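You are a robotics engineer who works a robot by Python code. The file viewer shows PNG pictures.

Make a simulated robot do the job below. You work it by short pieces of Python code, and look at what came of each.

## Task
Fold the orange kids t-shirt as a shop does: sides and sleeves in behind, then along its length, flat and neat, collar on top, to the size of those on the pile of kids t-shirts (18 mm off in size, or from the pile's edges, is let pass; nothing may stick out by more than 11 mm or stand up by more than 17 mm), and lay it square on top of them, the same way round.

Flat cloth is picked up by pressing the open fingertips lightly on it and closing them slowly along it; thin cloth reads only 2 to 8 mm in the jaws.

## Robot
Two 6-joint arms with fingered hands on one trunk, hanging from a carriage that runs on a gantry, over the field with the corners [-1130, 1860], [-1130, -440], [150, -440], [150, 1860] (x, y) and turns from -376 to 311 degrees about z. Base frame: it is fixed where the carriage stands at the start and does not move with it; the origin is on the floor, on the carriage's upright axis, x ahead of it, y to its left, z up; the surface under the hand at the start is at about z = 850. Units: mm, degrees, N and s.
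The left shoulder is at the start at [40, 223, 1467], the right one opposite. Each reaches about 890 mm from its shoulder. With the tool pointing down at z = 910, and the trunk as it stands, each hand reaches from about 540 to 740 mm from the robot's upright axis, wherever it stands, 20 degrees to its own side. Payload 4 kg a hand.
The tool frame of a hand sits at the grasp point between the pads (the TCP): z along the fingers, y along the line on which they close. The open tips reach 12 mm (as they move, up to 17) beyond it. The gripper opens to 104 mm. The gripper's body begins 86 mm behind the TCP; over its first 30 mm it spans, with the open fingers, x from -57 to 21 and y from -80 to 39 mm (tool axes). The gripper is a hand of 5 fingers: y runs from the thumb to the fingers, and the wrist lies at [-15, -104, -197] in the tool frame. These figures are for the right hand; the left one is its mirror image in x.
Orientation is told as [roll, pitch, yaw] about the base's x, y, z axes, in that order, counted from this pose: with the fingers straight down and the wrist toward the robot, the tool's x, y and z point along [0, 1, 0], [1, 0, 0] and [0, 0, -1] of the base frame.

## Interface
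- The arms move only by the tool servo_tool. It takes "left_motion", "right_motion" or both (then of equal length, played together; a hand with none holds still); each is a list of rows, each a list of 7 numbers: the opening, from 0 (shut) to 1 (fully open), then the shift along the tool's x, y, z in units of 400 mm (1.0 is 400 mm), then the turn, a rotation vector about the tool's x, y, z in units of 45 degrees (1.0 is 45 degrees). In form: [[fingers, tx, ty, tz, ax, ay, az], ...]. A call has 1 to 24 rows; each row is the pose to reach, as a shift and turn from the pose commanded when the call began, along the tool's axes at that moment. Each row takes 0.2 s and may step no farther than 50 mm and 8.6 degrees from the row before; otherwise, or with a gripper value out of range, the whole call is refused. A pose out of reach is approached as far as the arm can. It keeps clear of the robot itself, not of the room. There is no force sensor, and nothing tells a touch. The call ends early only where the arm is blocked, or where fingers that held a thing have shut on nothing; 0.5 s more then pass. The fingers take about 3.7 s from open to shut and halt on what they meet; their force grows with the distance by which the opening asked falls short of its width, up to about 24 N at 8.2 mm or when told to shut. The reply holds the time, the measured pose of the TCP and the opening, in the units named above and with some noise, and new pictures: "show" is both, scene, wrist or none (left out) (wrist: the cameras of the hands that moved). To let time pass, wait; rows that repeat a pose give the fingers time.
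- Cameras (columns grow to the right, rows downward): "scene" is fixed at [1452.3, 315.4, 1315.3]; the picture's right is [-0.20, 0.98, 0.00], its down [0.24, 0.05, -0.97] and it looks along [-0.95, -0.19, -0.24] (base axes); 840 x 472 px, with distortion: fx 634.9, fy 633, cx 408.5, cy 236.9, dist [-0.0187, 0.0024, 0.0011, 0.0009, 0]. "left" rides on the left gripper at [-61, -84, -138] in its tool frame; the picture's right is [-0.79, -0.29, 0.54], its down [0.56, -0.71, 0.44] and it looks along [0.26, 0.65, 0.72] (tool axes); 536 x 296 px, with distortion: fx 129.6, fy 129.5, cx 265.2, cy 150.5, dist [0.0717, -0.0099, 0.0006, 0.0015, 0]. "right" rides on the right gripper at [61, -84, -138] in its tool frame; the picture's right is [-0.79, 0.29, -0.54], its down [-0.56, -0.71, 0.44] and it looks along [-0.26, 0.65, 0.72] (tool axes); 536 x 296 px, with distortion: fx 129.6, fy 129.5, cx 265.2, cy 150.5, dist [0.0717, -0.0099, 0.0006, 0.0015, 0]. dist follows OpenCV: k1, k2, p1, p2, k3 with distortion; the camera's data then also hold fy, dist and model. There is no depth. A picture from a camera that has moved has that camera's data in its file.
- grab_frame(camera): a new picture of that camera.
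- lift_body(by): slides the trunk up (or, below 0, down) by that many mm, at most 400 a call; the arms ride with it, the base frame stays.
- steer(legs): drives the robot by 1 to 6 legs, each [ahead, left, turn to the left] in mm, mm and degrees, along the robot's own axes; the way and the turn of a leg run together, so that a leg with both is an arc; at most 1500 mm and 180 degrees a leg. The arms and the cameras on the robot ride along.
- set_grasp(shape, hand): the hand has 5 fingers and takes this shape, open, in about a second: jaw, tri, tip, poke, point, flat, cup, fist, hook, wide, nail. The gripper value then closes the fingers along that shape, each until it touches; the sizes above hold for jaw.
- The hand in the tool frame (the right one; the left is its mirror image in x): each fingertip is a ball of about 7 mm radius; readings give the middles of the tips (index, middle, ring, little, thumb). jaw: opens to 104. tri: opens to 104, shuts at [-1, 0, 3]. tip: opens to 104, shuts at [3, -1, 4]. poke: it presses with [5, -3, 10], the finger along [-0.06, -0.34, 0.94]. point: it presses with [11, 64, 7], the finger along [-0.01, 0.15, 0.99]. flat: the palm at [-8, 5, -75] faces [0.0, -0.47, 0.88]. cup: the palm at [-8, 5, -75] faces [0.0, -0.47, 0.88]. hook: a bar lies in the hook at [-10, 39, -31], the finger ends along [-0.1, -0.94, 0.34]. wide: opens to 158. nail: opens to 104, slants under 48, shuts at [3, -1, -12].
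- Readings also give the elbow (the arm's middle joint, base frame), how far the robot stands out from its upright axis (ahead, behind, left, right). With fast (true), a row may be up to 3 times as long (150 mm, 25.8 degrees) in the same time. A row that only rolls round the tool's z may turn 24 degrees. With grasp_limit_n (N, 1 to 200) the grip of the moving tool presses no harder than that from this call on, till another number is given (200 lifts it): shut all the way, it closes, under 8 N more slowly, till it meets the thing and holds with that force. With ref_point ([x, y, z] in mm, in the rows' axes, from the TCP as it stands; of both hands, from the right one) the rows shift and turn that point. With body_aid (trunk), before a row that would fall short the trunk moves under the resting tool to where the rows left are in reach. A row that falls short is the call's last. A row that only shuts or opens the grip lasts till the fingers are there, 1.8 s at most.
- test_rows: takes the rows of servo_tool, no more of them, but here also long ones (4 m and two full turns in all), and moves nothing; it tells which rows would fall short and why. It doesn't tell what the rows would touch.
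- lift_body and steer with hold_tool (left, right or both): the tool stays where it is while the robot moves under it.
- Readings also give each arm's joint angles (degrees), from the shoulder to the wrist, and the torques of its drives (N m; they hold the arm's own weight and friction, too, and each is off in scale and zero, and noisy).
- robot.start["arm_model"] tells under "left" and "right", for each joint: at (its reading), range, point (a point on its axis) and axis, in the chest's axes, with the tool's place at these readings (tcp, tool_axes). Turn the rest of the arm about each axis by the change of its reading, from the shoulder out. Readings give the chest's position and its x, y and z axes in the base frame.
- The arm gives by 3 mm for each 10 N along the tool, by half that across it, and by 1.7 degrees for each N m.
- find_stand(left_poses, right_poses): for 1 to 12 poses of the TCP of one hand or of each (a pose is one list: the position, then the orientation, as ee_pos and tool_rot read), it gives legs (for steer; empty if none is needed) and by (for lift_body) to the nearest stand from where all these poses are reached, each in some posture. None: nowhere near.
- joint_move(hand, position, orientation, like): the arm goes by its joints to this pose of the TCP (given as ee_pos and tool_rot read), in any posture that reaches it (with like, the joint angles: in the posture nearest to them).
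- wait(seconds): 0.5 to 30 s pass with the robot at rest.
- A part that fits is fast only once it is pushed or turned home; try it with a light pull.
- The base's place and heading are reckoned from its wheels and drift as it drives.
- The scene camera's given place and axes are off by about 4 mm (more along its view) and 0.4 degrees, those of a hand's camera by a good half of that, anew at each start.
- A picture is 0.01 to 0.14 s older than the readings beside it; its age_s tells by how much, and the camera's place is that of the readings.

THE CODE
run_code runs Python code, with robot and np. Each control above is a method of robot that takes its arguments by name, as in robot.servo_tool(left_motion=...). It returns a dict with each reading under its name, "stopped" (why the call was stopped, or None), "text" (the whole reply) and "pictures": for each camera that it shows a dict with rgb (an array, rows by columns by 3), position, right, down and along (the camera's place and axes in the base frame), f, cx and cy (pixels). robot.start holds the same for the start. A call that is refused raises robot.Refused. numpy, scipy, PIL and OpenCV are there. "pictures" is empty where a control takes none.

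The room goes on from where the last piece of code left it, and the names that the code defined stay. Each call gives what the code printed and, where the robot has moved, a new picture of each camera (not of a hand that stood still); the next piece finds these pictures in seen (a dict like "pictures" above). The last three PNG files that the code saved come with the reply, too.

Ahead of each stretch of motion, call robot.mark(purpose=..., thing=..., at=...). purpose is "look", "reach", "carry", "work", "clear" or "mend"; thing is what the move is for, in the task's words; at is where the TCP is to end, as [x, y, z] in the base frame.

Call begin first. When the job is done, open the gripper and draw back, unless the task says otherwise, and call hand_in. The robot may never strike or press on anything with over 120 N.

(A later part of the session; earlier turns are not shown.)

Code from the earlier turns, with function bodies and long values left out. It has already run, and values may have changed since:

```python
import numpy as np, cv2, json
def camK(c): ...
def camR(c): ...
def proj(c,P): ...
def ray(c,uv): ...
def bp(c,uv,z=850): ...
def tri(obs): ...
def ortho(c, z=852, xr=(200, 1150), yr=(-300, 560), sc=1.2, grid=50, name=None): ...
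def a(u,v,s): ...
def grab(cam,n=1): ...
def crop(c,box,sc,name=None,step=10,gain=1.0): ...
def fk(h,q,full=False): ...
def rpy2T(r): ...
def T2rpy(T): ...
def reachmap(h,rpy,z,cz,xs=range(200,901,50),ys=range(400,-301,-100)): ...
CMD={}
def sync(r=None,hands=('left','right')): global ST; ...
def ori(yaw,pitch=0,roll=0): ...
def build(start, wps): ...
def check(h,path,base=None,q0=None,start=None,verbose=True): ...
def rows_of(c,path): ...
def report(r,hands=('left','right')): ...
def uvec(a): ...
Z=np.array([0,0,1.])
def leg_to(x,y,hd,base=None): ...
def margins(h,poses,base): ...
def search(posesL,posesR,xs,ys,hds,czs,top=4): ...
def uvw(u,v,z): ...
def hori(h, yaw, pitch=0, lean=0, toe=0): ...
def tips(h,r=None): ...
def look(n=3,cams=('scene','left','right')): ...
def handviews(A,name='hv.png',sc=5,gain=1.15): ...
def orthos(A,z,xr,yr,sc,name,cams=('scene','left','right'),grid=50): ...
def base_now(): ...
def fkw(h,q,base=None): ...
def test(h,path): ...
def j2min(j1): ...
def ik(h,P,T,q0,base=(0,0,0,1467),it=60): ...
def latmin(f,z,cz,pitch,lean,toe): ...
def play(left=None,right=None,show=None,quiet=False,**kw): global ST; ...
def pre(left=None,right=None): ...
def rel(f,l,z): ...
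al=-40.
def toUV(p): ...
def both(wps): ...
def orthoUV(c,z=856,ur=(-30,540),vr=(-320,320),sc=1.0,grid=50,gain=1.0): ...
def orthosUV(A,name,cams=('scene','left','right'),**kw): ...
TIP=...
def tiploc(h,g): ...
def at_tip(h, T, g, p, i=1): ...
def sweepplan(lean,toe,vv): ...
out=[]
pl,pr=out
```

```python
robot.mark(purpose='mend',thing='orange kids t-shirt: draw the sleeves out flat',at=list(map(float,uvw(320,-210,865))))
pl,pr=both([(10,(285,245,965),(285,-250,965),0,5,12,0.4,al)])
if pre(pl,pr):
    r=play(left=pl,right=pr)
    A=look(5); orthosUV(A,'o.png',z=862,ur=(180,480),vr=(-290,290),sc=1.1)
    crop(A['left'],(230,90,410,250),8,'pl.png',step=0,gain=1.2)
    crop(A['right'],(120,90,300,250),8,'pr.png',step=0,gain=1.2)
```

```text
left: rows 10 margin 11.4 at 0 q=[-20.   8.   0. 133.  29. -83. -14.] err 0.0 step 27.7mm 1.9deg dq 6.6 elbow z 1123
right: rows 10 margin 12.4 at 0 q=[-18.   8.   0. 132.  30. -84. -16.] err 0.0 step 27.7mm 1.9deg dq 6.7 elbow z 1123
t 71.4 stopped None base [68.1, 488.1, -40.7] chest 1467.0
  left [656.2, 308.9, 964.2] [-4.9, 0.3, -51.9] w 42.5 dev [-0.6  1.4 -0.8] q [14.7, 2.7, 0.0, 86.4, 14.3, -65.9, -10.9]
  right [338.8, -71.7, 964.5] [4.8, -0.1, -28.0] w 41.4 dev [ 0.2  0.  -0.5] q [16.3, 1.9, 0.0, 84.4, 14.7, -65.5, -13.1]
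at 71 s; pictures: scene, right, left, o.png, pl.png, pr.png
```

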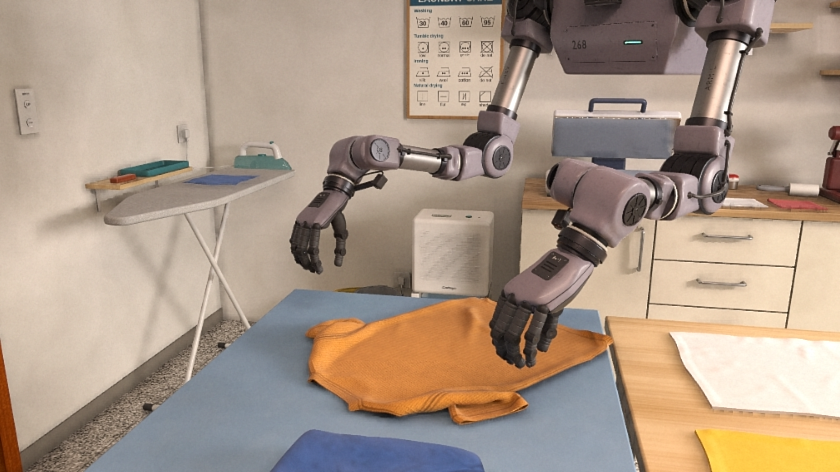

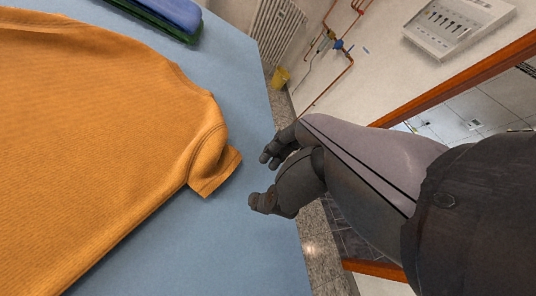

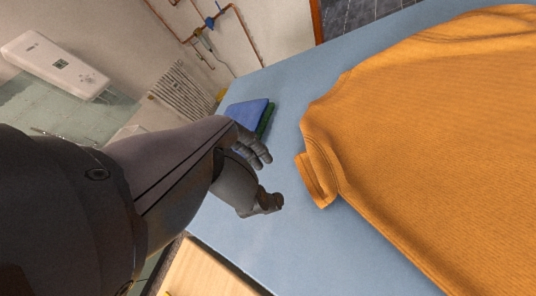

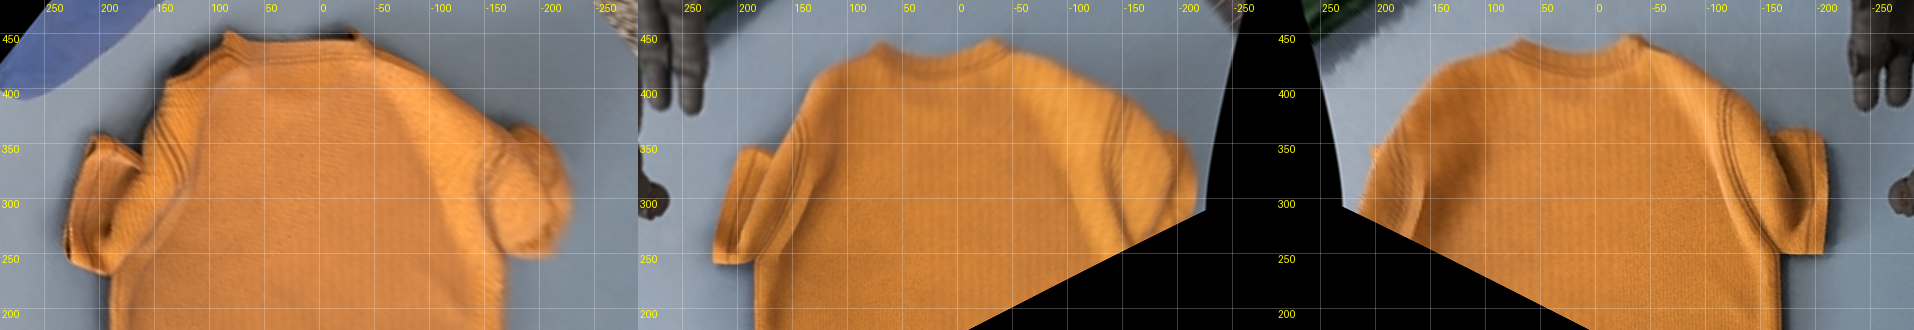

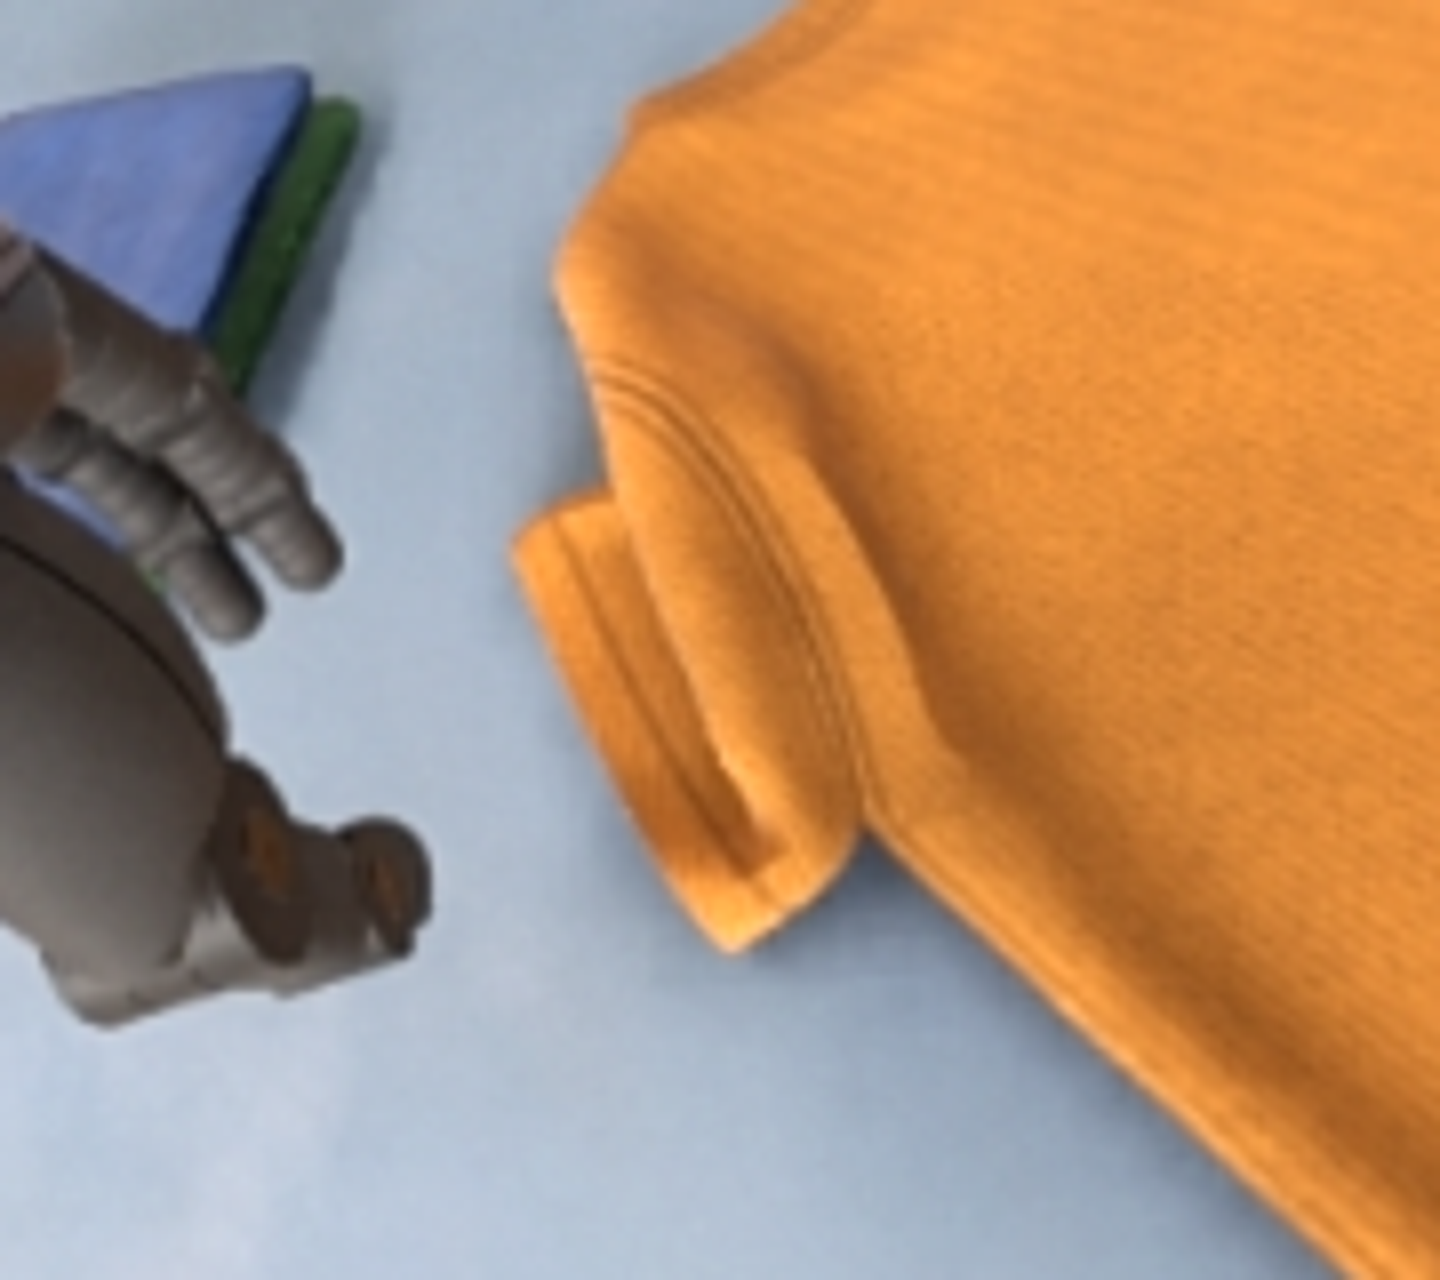

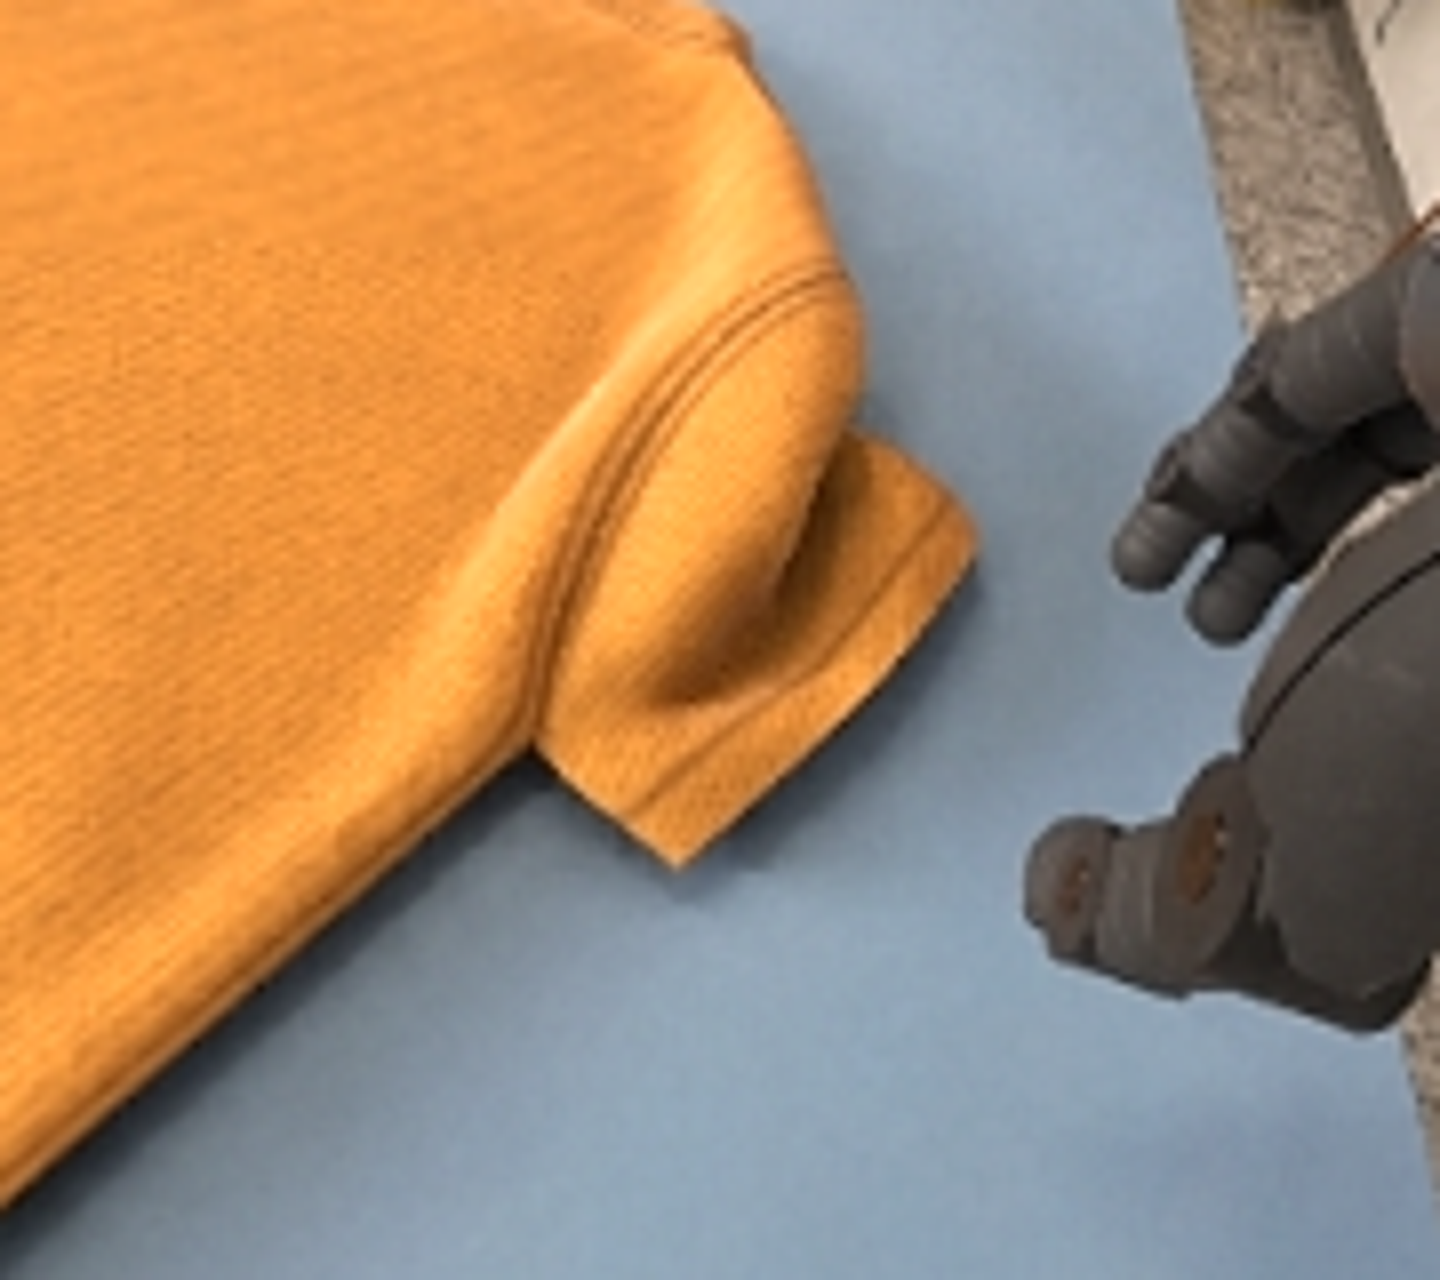

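```python
out=[]
for h,p0,p1 in (('left',(329,187),(335,268)),('right',(337,-185),(335,-250))):
    T=hori(h,al,0,1,12); T1=hori(h,al,0,1,0); sg=1 if h=='left' else -1
    f=lambda u,v,z,T=T: at_tip(h,T,0.0,uvw(u,v,z),0)
    pm=((p0[0]+p1[0])/2+5,(p0[1]+p1[1])/2)
    out.append(build(CMD[h],[(6,f(p0[0],p0[1]+sg*6,890),T,0.08),(4,f(*p0,855),T,0.08),(2,f(*p0,851.5),T,0.08),(5,f(*pm,851.5),T,0.08),(5,f(*p1,851.5,T1),T1,0.08)]))
pl,pr=out
if pre(pl,pr):
    r=play(left=pl,right=pr)
    A=look(); handviews(A); crop(A['scene'],(250,270,620,450),5,'ps.png',step=0); orthosUV(A,'o.png',z=858,ur=(-50,540),vr=(-310,310),sc=1.0)
```

```text
left: rows 22 margin 8.4 at 5 q=[ 22.  -4.   0.  63.   4. -49. -12.] err 0.0 step 18.6mm 2.4deg dq 4.2 elbow z 1145
right: rows 22 margin 8.3 at 5 q=[ 25.  -6.   0.  58.   4. -48. -13.] err 0.0 step 20.8mm 2.4deg dq 4.9 elbow z 1150
t 76.9 stopped None base [68.1, 488.1, -40.7] chest 1467.0
  left [708.3, 302.6, 862.8] [-1.0, 0.0, -40.0] w 8.5 dev [-0.1  0.5  0.1] q [24.8, 1.3, 0.0, 50.8, 2.6, -38.6, -0.5]
  right [368.7, -105.0, 863.4] [0.7, -0.1, -40.0] w 9.6 dev [ 1.  -1.   0.7] q [26.7, -1.7, 0.0, 47.6, -1.1, -37.3, 0.3]
at 77 s; pictures: scene, right, left, hv.png, ps.png, o.png
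```

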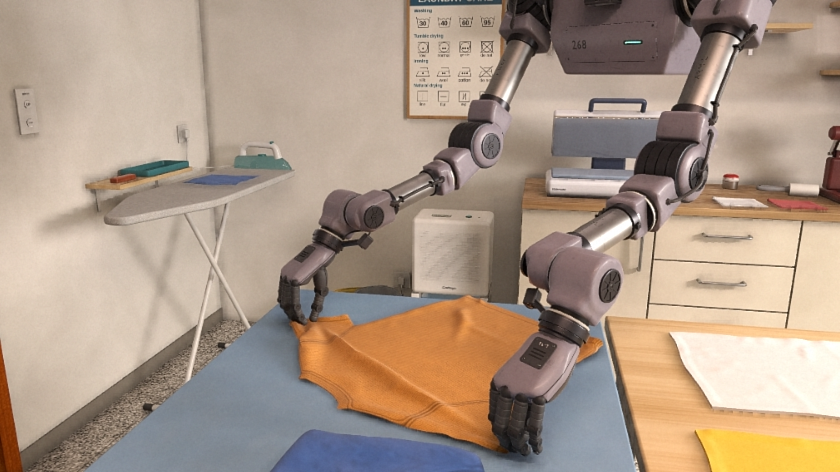

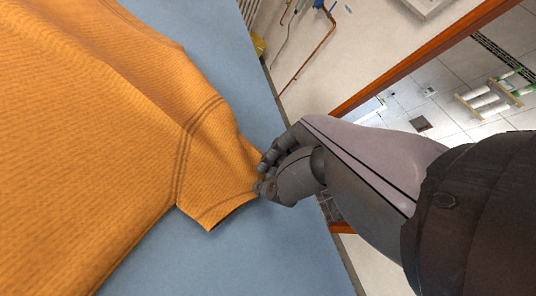

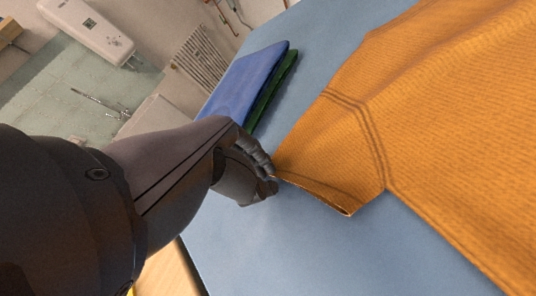

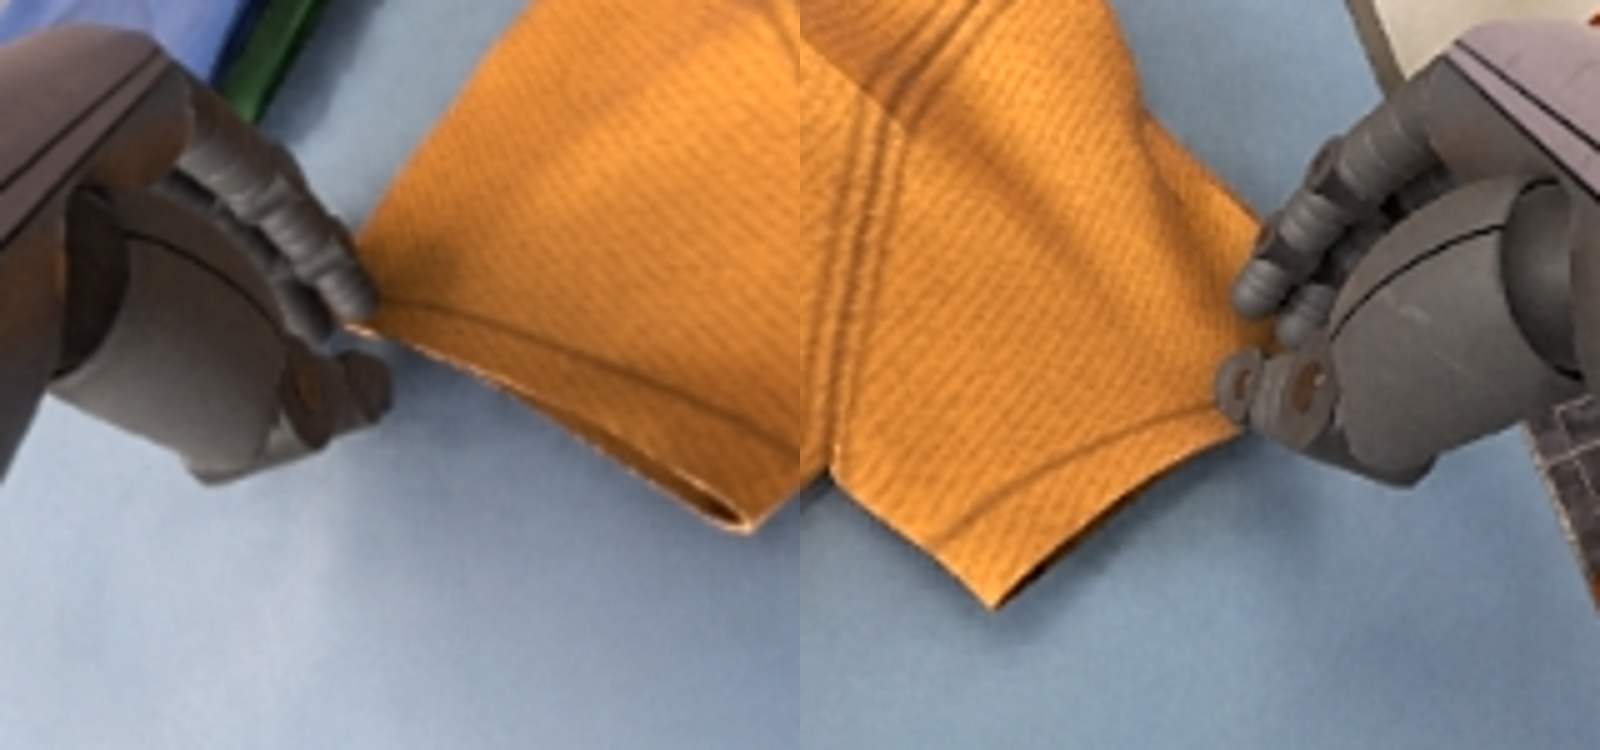

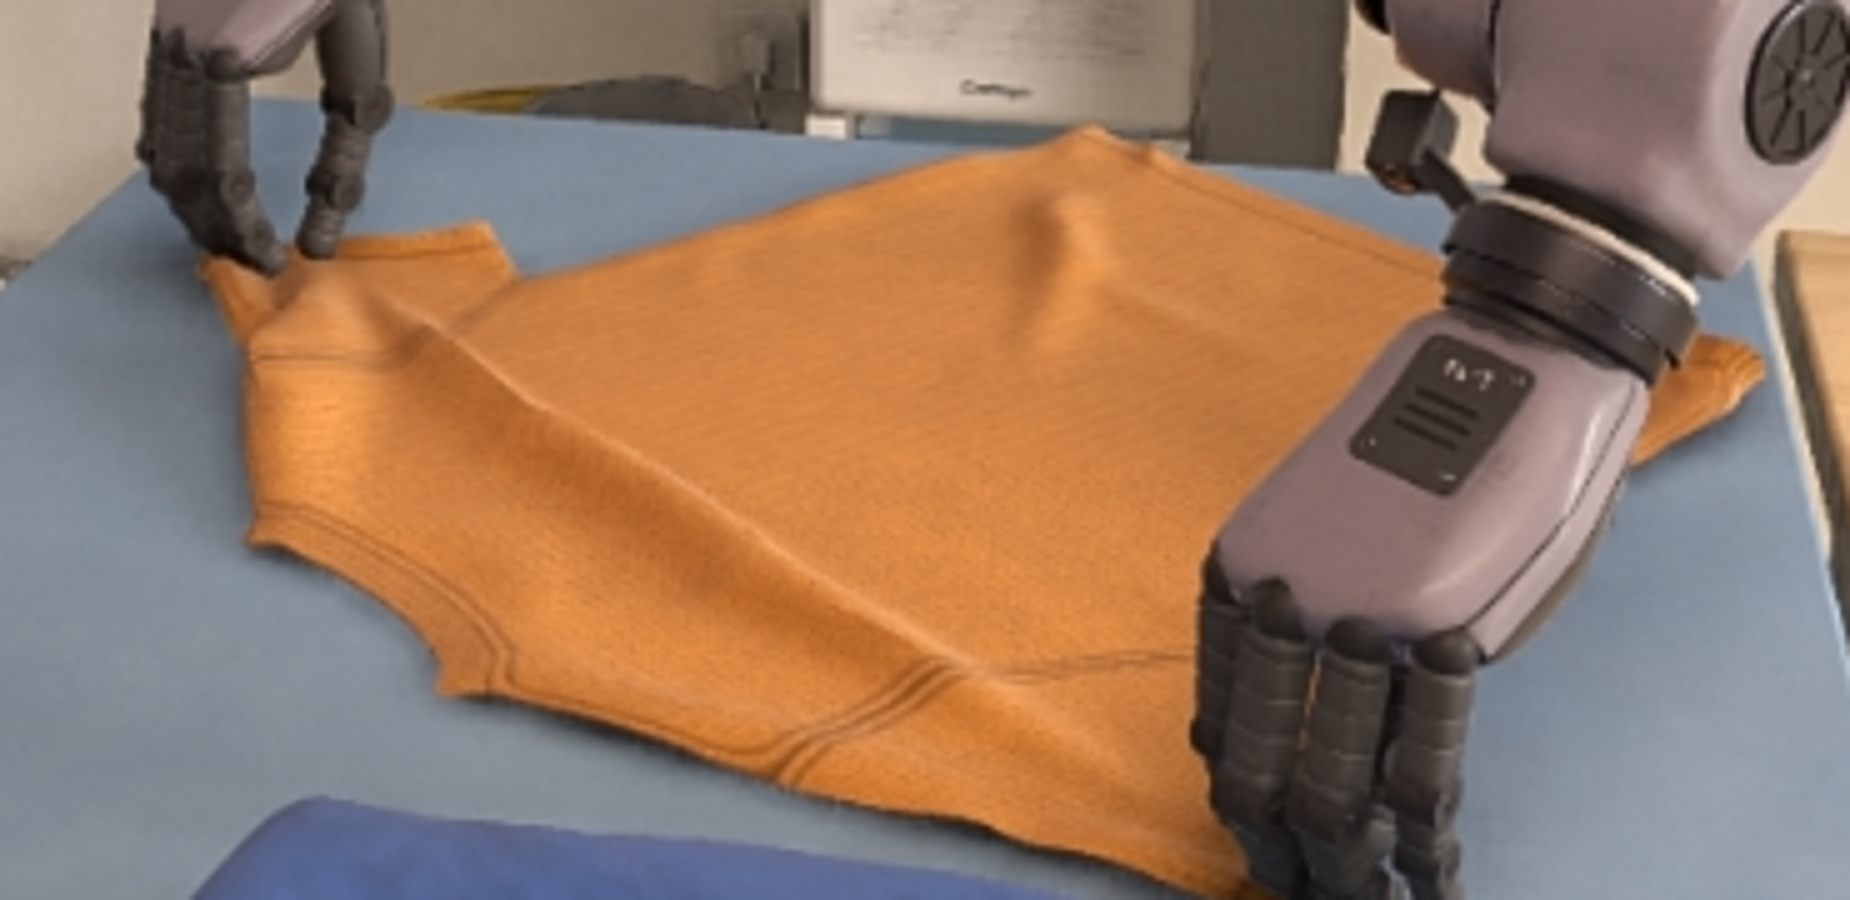

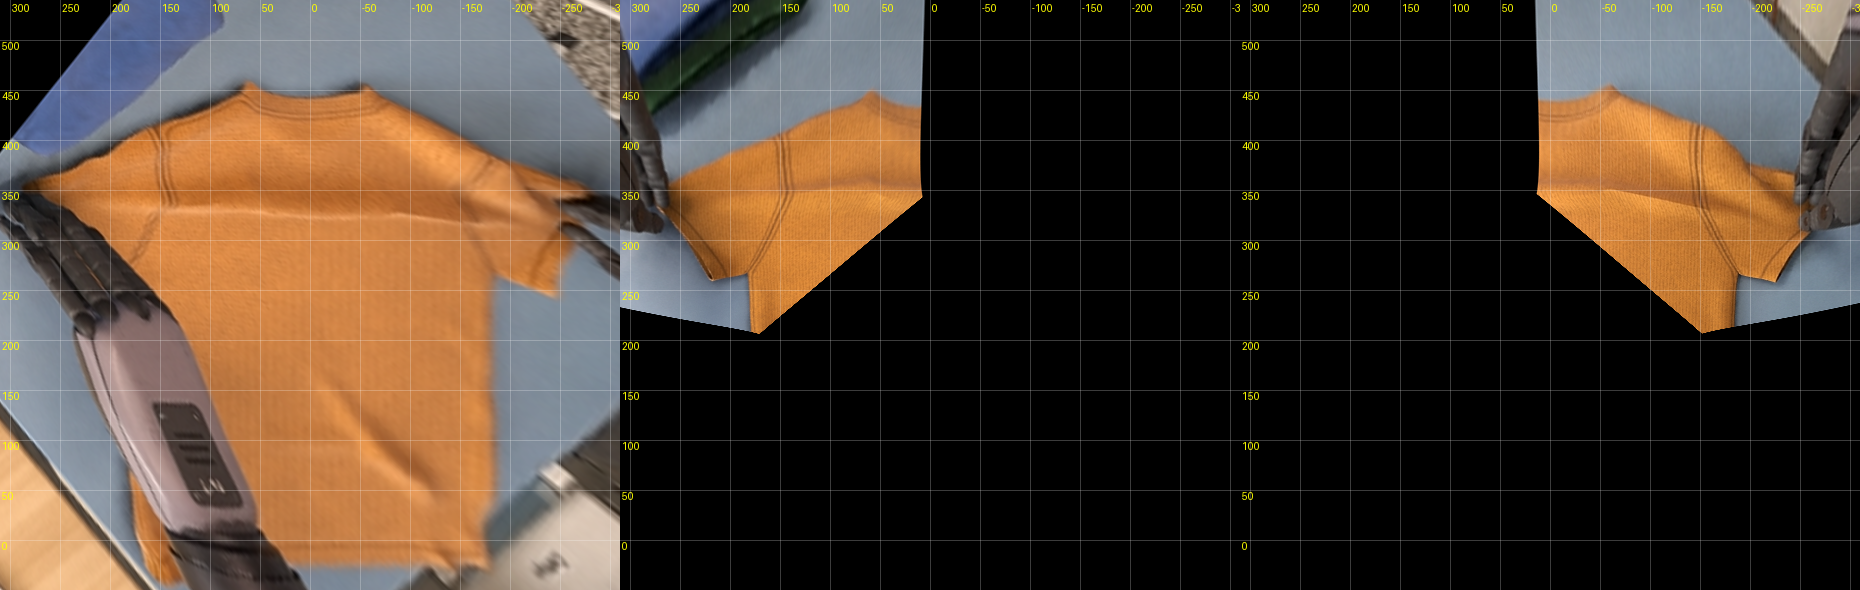

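```python
def foldposes(sg,lean,toe,uh=12,us=338):
    y=al+90; Tl=hori('left',y,0,lean,toe); Tr=hori('right',y,0,lean,toe)
    pl=[(uvw(uh,sg*165,862),Tl),(uvw(uh,sg*100,925),Tl),(uvw(uh,sg*35,875),Tl)]
    pr=[(uvw(us,sg*250,862),Tr),(uvw(us,sg*170,945),Tr),(uvw(us,sg*95,985),Tr),(uvw(us,sg*10,940),Tr),(uvw(us,-sg*50,878),Tr)]
    return pl,pr
for sg in (-1,1):
  for lean,toe in ((6,12),(8,20)):
    pl,pr=foldposes(sg,lean,toe); res=[]
    for d in (range(500,660,20) if sg<0 else range(400,500,15)):
        for uu in (140,155,170,185,200):
            for dh in (-6,-3,0,3):
                for cz in (1340,1400,1467):
                    p=uvw(uu,-d,0)
                    if p[0]>148: continue
                    b=(p[0],p[1],al+90+dh,cz); m=margins('left',pl,b)
                    if m>-3: m=min(m,margins('right',pr,b))
                    res.append((round(float(m),1),d,uu,dh,cz))
    print(sg,lean,toe,sorted(res)[::-1][:5])
```

```text
-1 6 12 [(-0.1, 640, 185, -3, 1340), (-0.1, 640, 170, -6, 1340), (-0.2, 520, 185, -3, 1400), (-0.2, 520, 140, 0, 1400), (-0.3, 580, 170, -6, 1400)]
-1 8 20 [(3.1, 600, 170, 0, 1467), (2.7, 600, 185, 3, 1467), (2.6, 580, 170, 0, 1467), (2.5, 580, 155, -3, 1467), (2.4, 640, 170, 0, 1400)]
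1 6 12 [(-0.2, 460, 155, -6, 1340), (-0.3, 460, 185, -6, 1340), (-0.3, 460, 170, -6, 1340), (-0.4, 460, 200, 0, 1340), (-0.4, 460, 200, -6, 1340)]
1 8 20 [(1.9, 445, 185, 3, 1400), (1.6, 430, 170, 0, 1400), (1.5, 430, 185, 3, 1400), (1.1, 475, 185, 3, 1340), (1.1, 415, 170, 0, 1400)]
at 77 s; pictures: none, as the robot has not moved
```

```python
b=base_now(); ob=np.array([b[0],b[1],0]); eb=uvec(b[2]); vb=uvec(b[2]+90)
robot.mark(purpose='clear',thing='orange kids t-shirt, sleeves',at=list(map(float,rel(400,-225,1000))))
pl=build(CMD['left'],[(3,CMD['left'][0]+Z*35,CMD['left'][1],0.12),(9,rel(440,200,1000),hori('left',b[2],0,7,20),0.36)])
pr=build(CMD['right'],[(3,CMD['right'][0]+Z*35,CMD['right'][1],0.12),(9,rel(375,-235,1000),hori('right',b[2],0,6,8),0.36)])
if pre(pl,pr):
    r=play(left=pl,right=pr)
    Aa=look(3)
    stand=uvw(152,-600,0)
    robot.mark(purpose='reach',thing='orange kids t-shirt, near side and sleeve',at=list(map(float,uvw(342,-250,865))))
    r=robot.steer(legs=[leg_to(stand[0],stand[1],al+90)]); sync(r); report(r); print(base_now(),toUV(base_now()[:2]+(0,)))
    A=look(5); crop(A['scene'],(250,270,620,460),5,'ps.png',step=0); orthosUV(A,'o.png',z=858,ur=(-70,500),vr=(-310,310),sc=1.0);orthosUV(Aa,'oa.png',z=858,ur=(-70,500),vr=(-310,310),sc=1.0)
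```

```text
left: rows 12 margin 8.5 at 11 q=[ -3.  -2.   0. 116.  16. -79. -17.] err 0.0 step 36.7mm 2.4deg dq 6.9 elbow z 1122
right: rows 12 margin 10.1 at 6 q=[ 13.  -1.   0.  84.   5. -60.  -4.] err 0.0 step 46.5mm 1.0deg dq 8.7 elbow z 1122
t 80.4 stopped None base [68.1, 488.1, -40.7] chest 1467.0
  left [528.8, 350.2, 1000.5] [-7.0, -0.2, -60.7] w 36.6 dev [-0.1  0.2  0.5] q [-3.2, -2.5, 0.0, 115.7, 15.5, -79.3, -16.7]
  right [195.2, 63.6, 999.7] [5.8, -0.1, -33.0] w 35.9 dev [ 0.   0.1 -0.3] q [-16.4, -0.3, 0.0, 126.2, 9.5, -73.6, -5.8]
t 84.8 stopped None base [-1.8, -245.7, 47.3] chest 1467.0
  left [147.0, 211.8, 1000.6] [-7.0, -0.2, 27.6] w 36.6 dev [0. 0. 0.] q [-3.2, -2.5, 0.0, 115.7, 15.5, -79.2, -16.7]
  right [423.3, -130.3, 999.7] [5.8, -0.1, 55.2] w 35.9 dev [0. 0. 0.] q [-16.4, -0.3, 0.0, 126.2, 9.5, -73.6, -5.8]
(-3.4, -247.6, 47.391003856066376, 1467.0) [ 136.05581827 -604.59286658    0.        ]
at 85 s; pictures: scene, right, left, ps.png, o.png, oa.png
```

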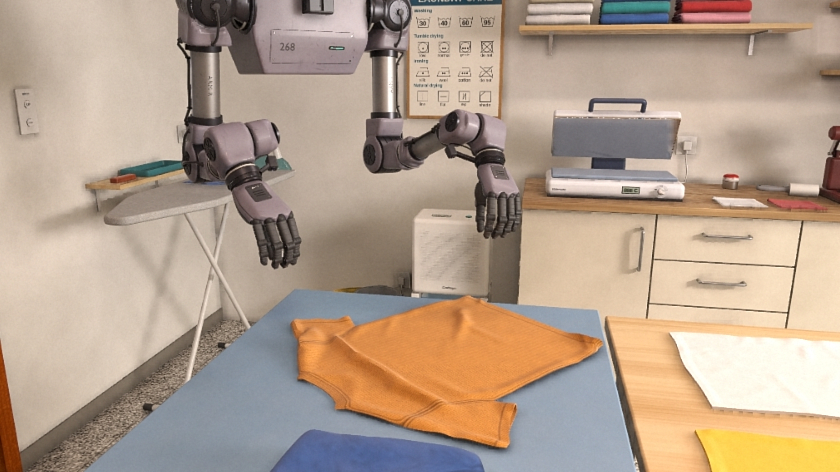

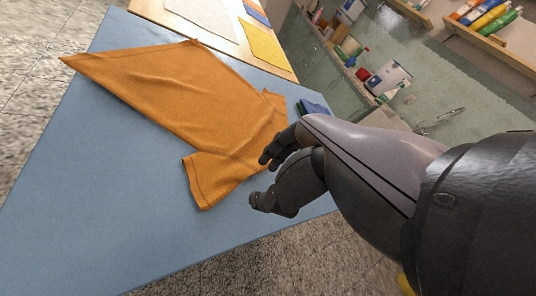

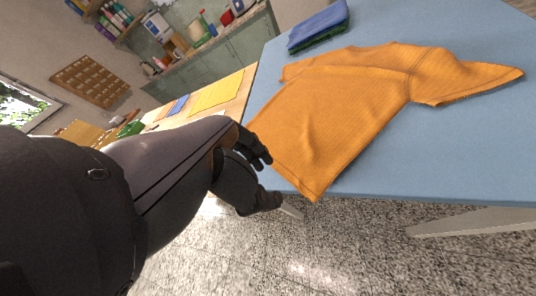

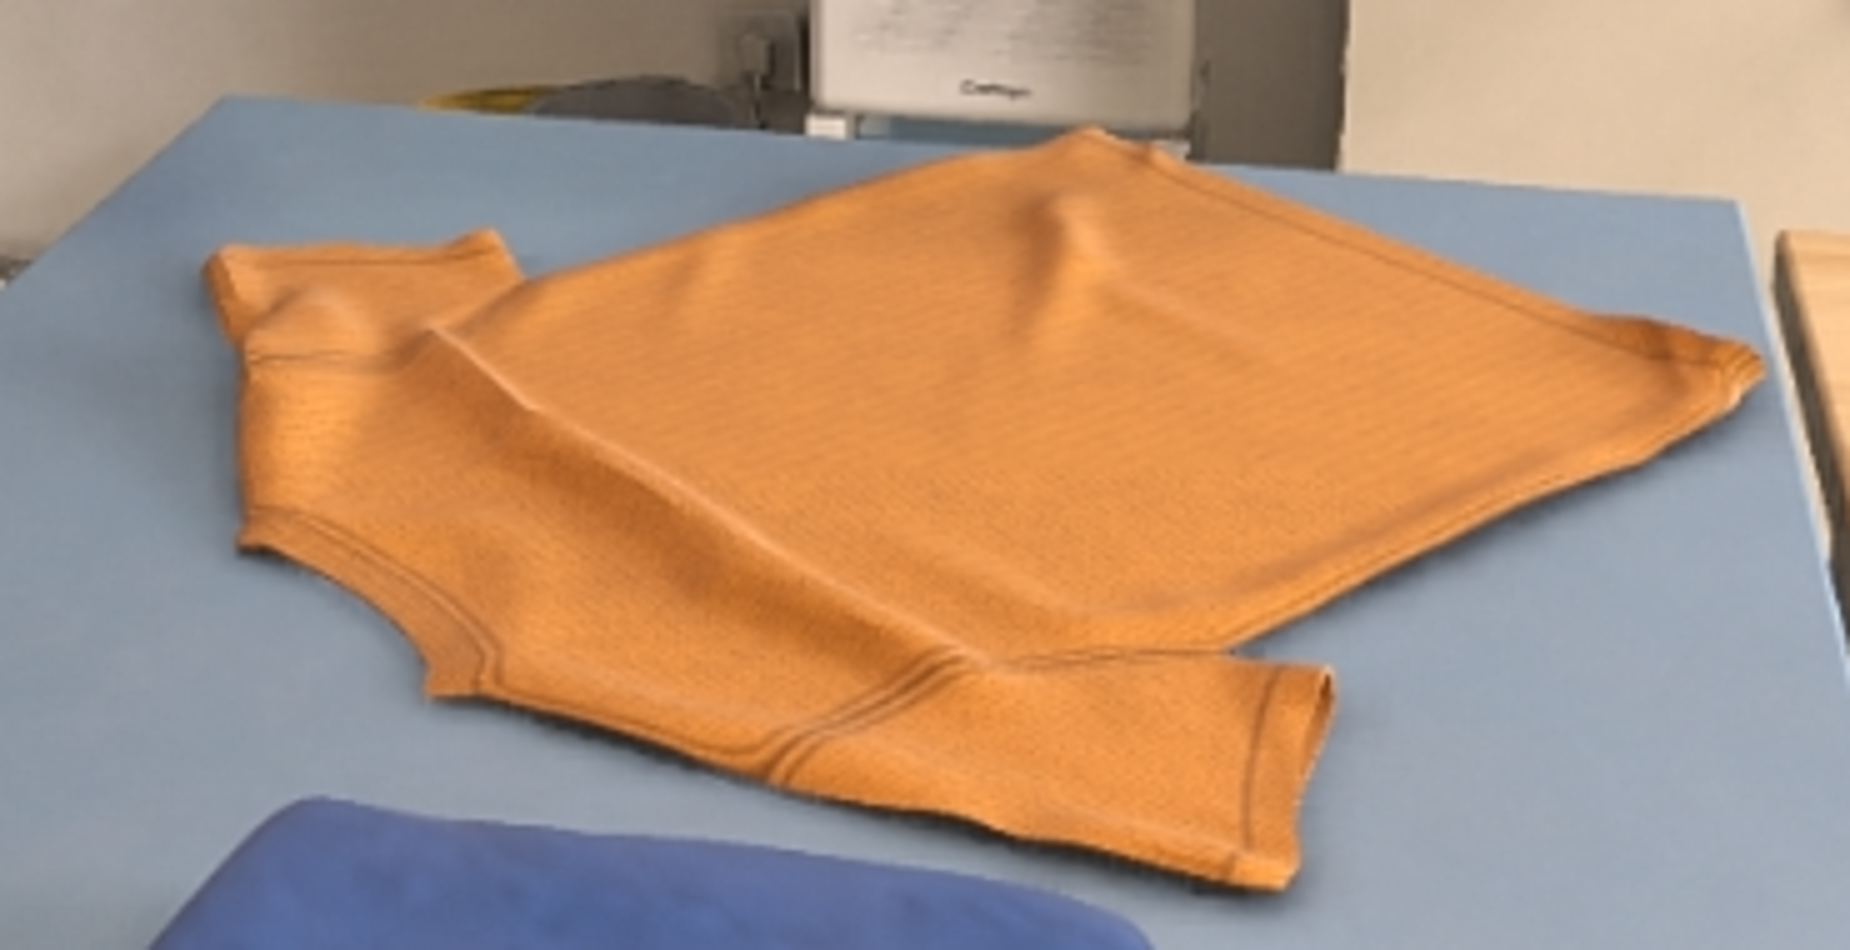

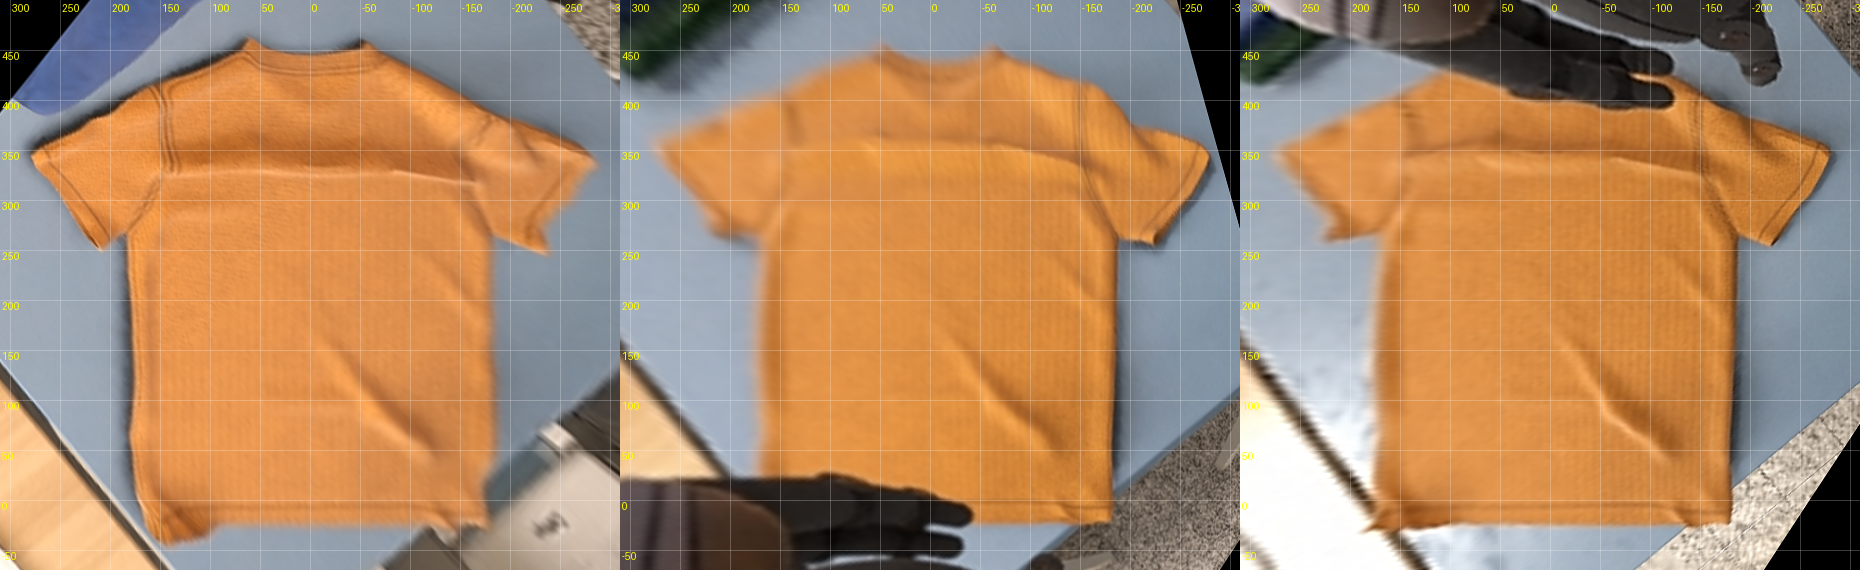

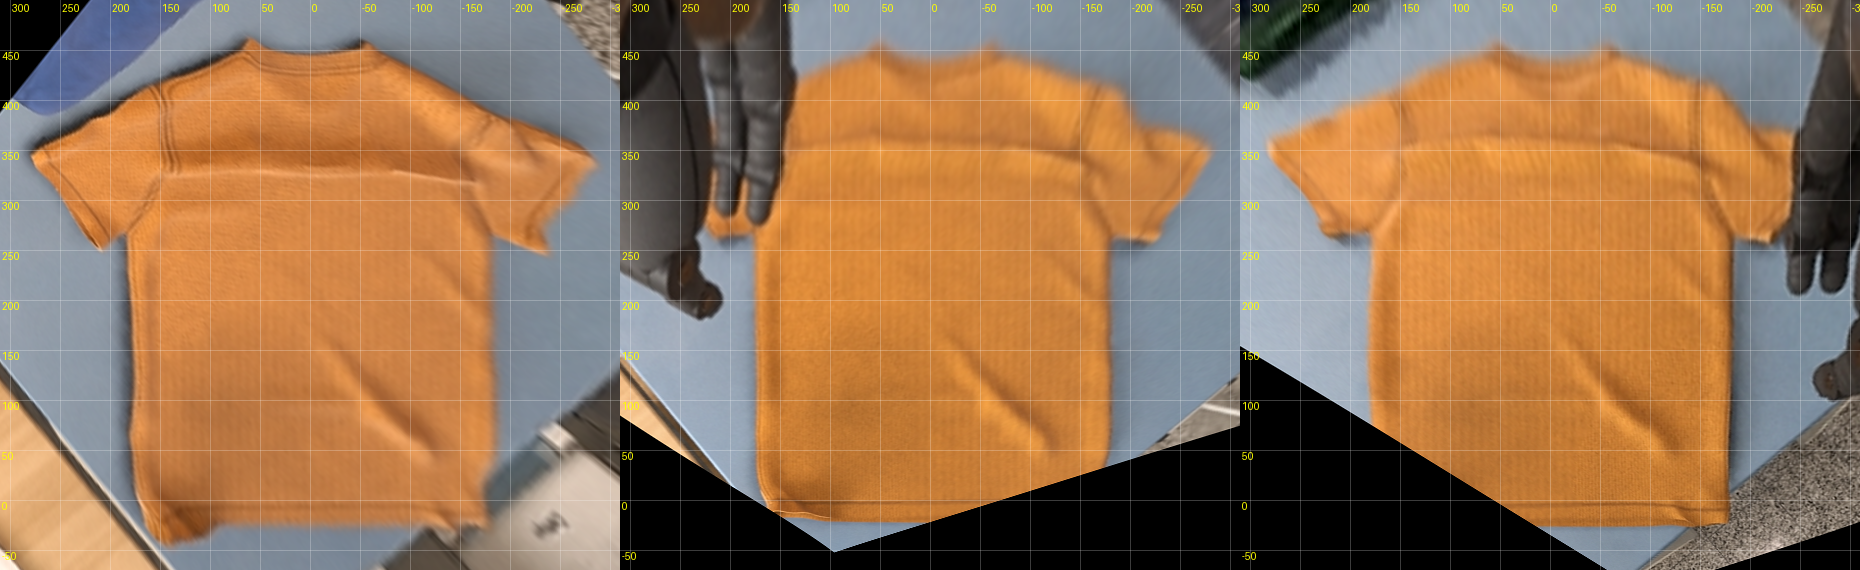

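```python
yw=al+90
TLp=hori('left',yw,0,3,4); TRp=hori('right',yw,0,2,0)
fL=lambda u,v,z: at_tip('left',TLp,0.9,uvw(u,v,z),1)
fR=lambda u,v,z: at_tip('right',TRp,0.9,uvw(u,v,z),1)
pl=build(CMD['left'],[(10,fL(14,48,900),TLp,0.9),(3,fL(14,50,857),TLp,0.9),(2,fL(14,50,851.5),TLp,0.9),(5,fL(14,50,851.5),TLp,0.9)])
pr=build(CMD['right'],[(10,fR(424,50,905),TRp,0.9),(3,fR(424,52,857),TRp,0.9),(2,fR(424,52,851.0),TRp,0.9),(5,fR(444,52,851.0),TRp,0.9)])
if pre(pl,pr):
    robot.mark(purpose='mend',thing='orange kids t-shirt: smooth the ridge out',at=list(map(float,pr[-1][0])))
    r=play(left=pl,right=pr)
    A=look(); handviews(A); crop(A['scene'],(250,270,620,460),5,'ps.png',step=0); orthosUV(A,'o.png',z=858,ur=(-70,500),vr=(-310,310),sc=1.0)
```

```text
left: rows 20 margin -1.4 at 9 q=[ 19. -13.   0.  66. -13. -48.   5.] err 0.0 step 28.0mm 1.9deg dq 5.5 elbow z 1125
right: rows 20 margin 10.7 at 5 q=[ 14.  -0.   0.  85.   6. -63.  -4.] err 0.0 step 40.4mm 0.6deg dq 7.1 elbow z 1122
left hand would fall short row 6, 7, 8, 9, 10, 11, 12, 13, 14, 15, 16, 17, 18, 19, 20 (row 6: the arm would meet the robot's body; short by 21.0 mm and 2.0 degrees; another posture of the arm reaches the last pose; with body_aid the robot looks for a place from which the rows are in reach)
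at 85 s; pictures: scene
```

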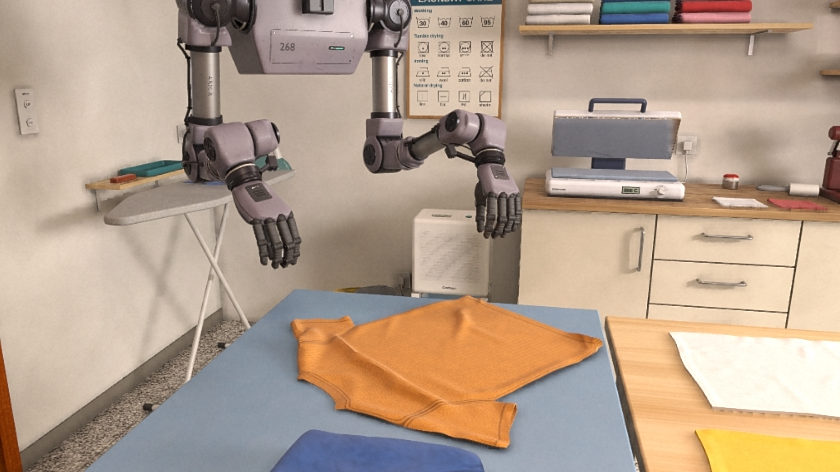

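```python
TLp=hori('left',yw,0,6,20)
fL=lambda u,v,z: at_tip('left',TLp,0.44,uvw(u,v,z),1)
pl=build(CMD['left'],[(10,fL(10,28,900),TLp,0.44),(3,fL(14,30,857),TLp,0.44),(2,fL(14,30,851.),TLp,0.44),(5,fL(14,30,851.),TLp,0.44)])
if pre(pl,pr):
    robot.mark(purpose='mend',thing='orange kids t-shirt: smooth the ridge out',at=list(map(float,pr[-1][0])))
    r=play(left=pl,right=pr)
    A=look(); handviews(A); crop(A['scene'],(250,270,620,460),5,'ps.png',step=0); orthosUV(A,'o.png',z=858,ur=(-70,500),vr=(-310,310),sc=1.0)
```

```text
left: rows 20 margin 4.3 at 5 q=[ 16.  -7.   0.  83.  10. -66. -18.] err 0.0 step 27.4mm 0.3deg dq 5.5 elbow z 1124
right: rows 20 margin 10.7 at 5 q=[ 14.  -0.   0.  85.   6. -63.  -4.] err 0.0 step 40.4mm 0.6deg dq 7.1 elbow z 1122
t 89.2 stopped None base [-1.7, -245.9, 47.3] chest 1467.0
  left [290.6, 294.0, 863.5] [-6.0, 0.0, 30.0] w 45.9 dev [0.3 0.4 0.9] q [25.3, -6.9, 0.0, 52.4, 12.0, -43.9, -20.4]
  right [612.9, 23.1, 863.2] [1.9, -0.1, 50.1] w 94.7 dev [0.6 0.2 1. ] q [27.3, 1.1, 0.0, 47.6, 7.0, -38.1, -6.4]
at 89 s; pictures: scene, right, left, hv.png, ps.png, o.png
```

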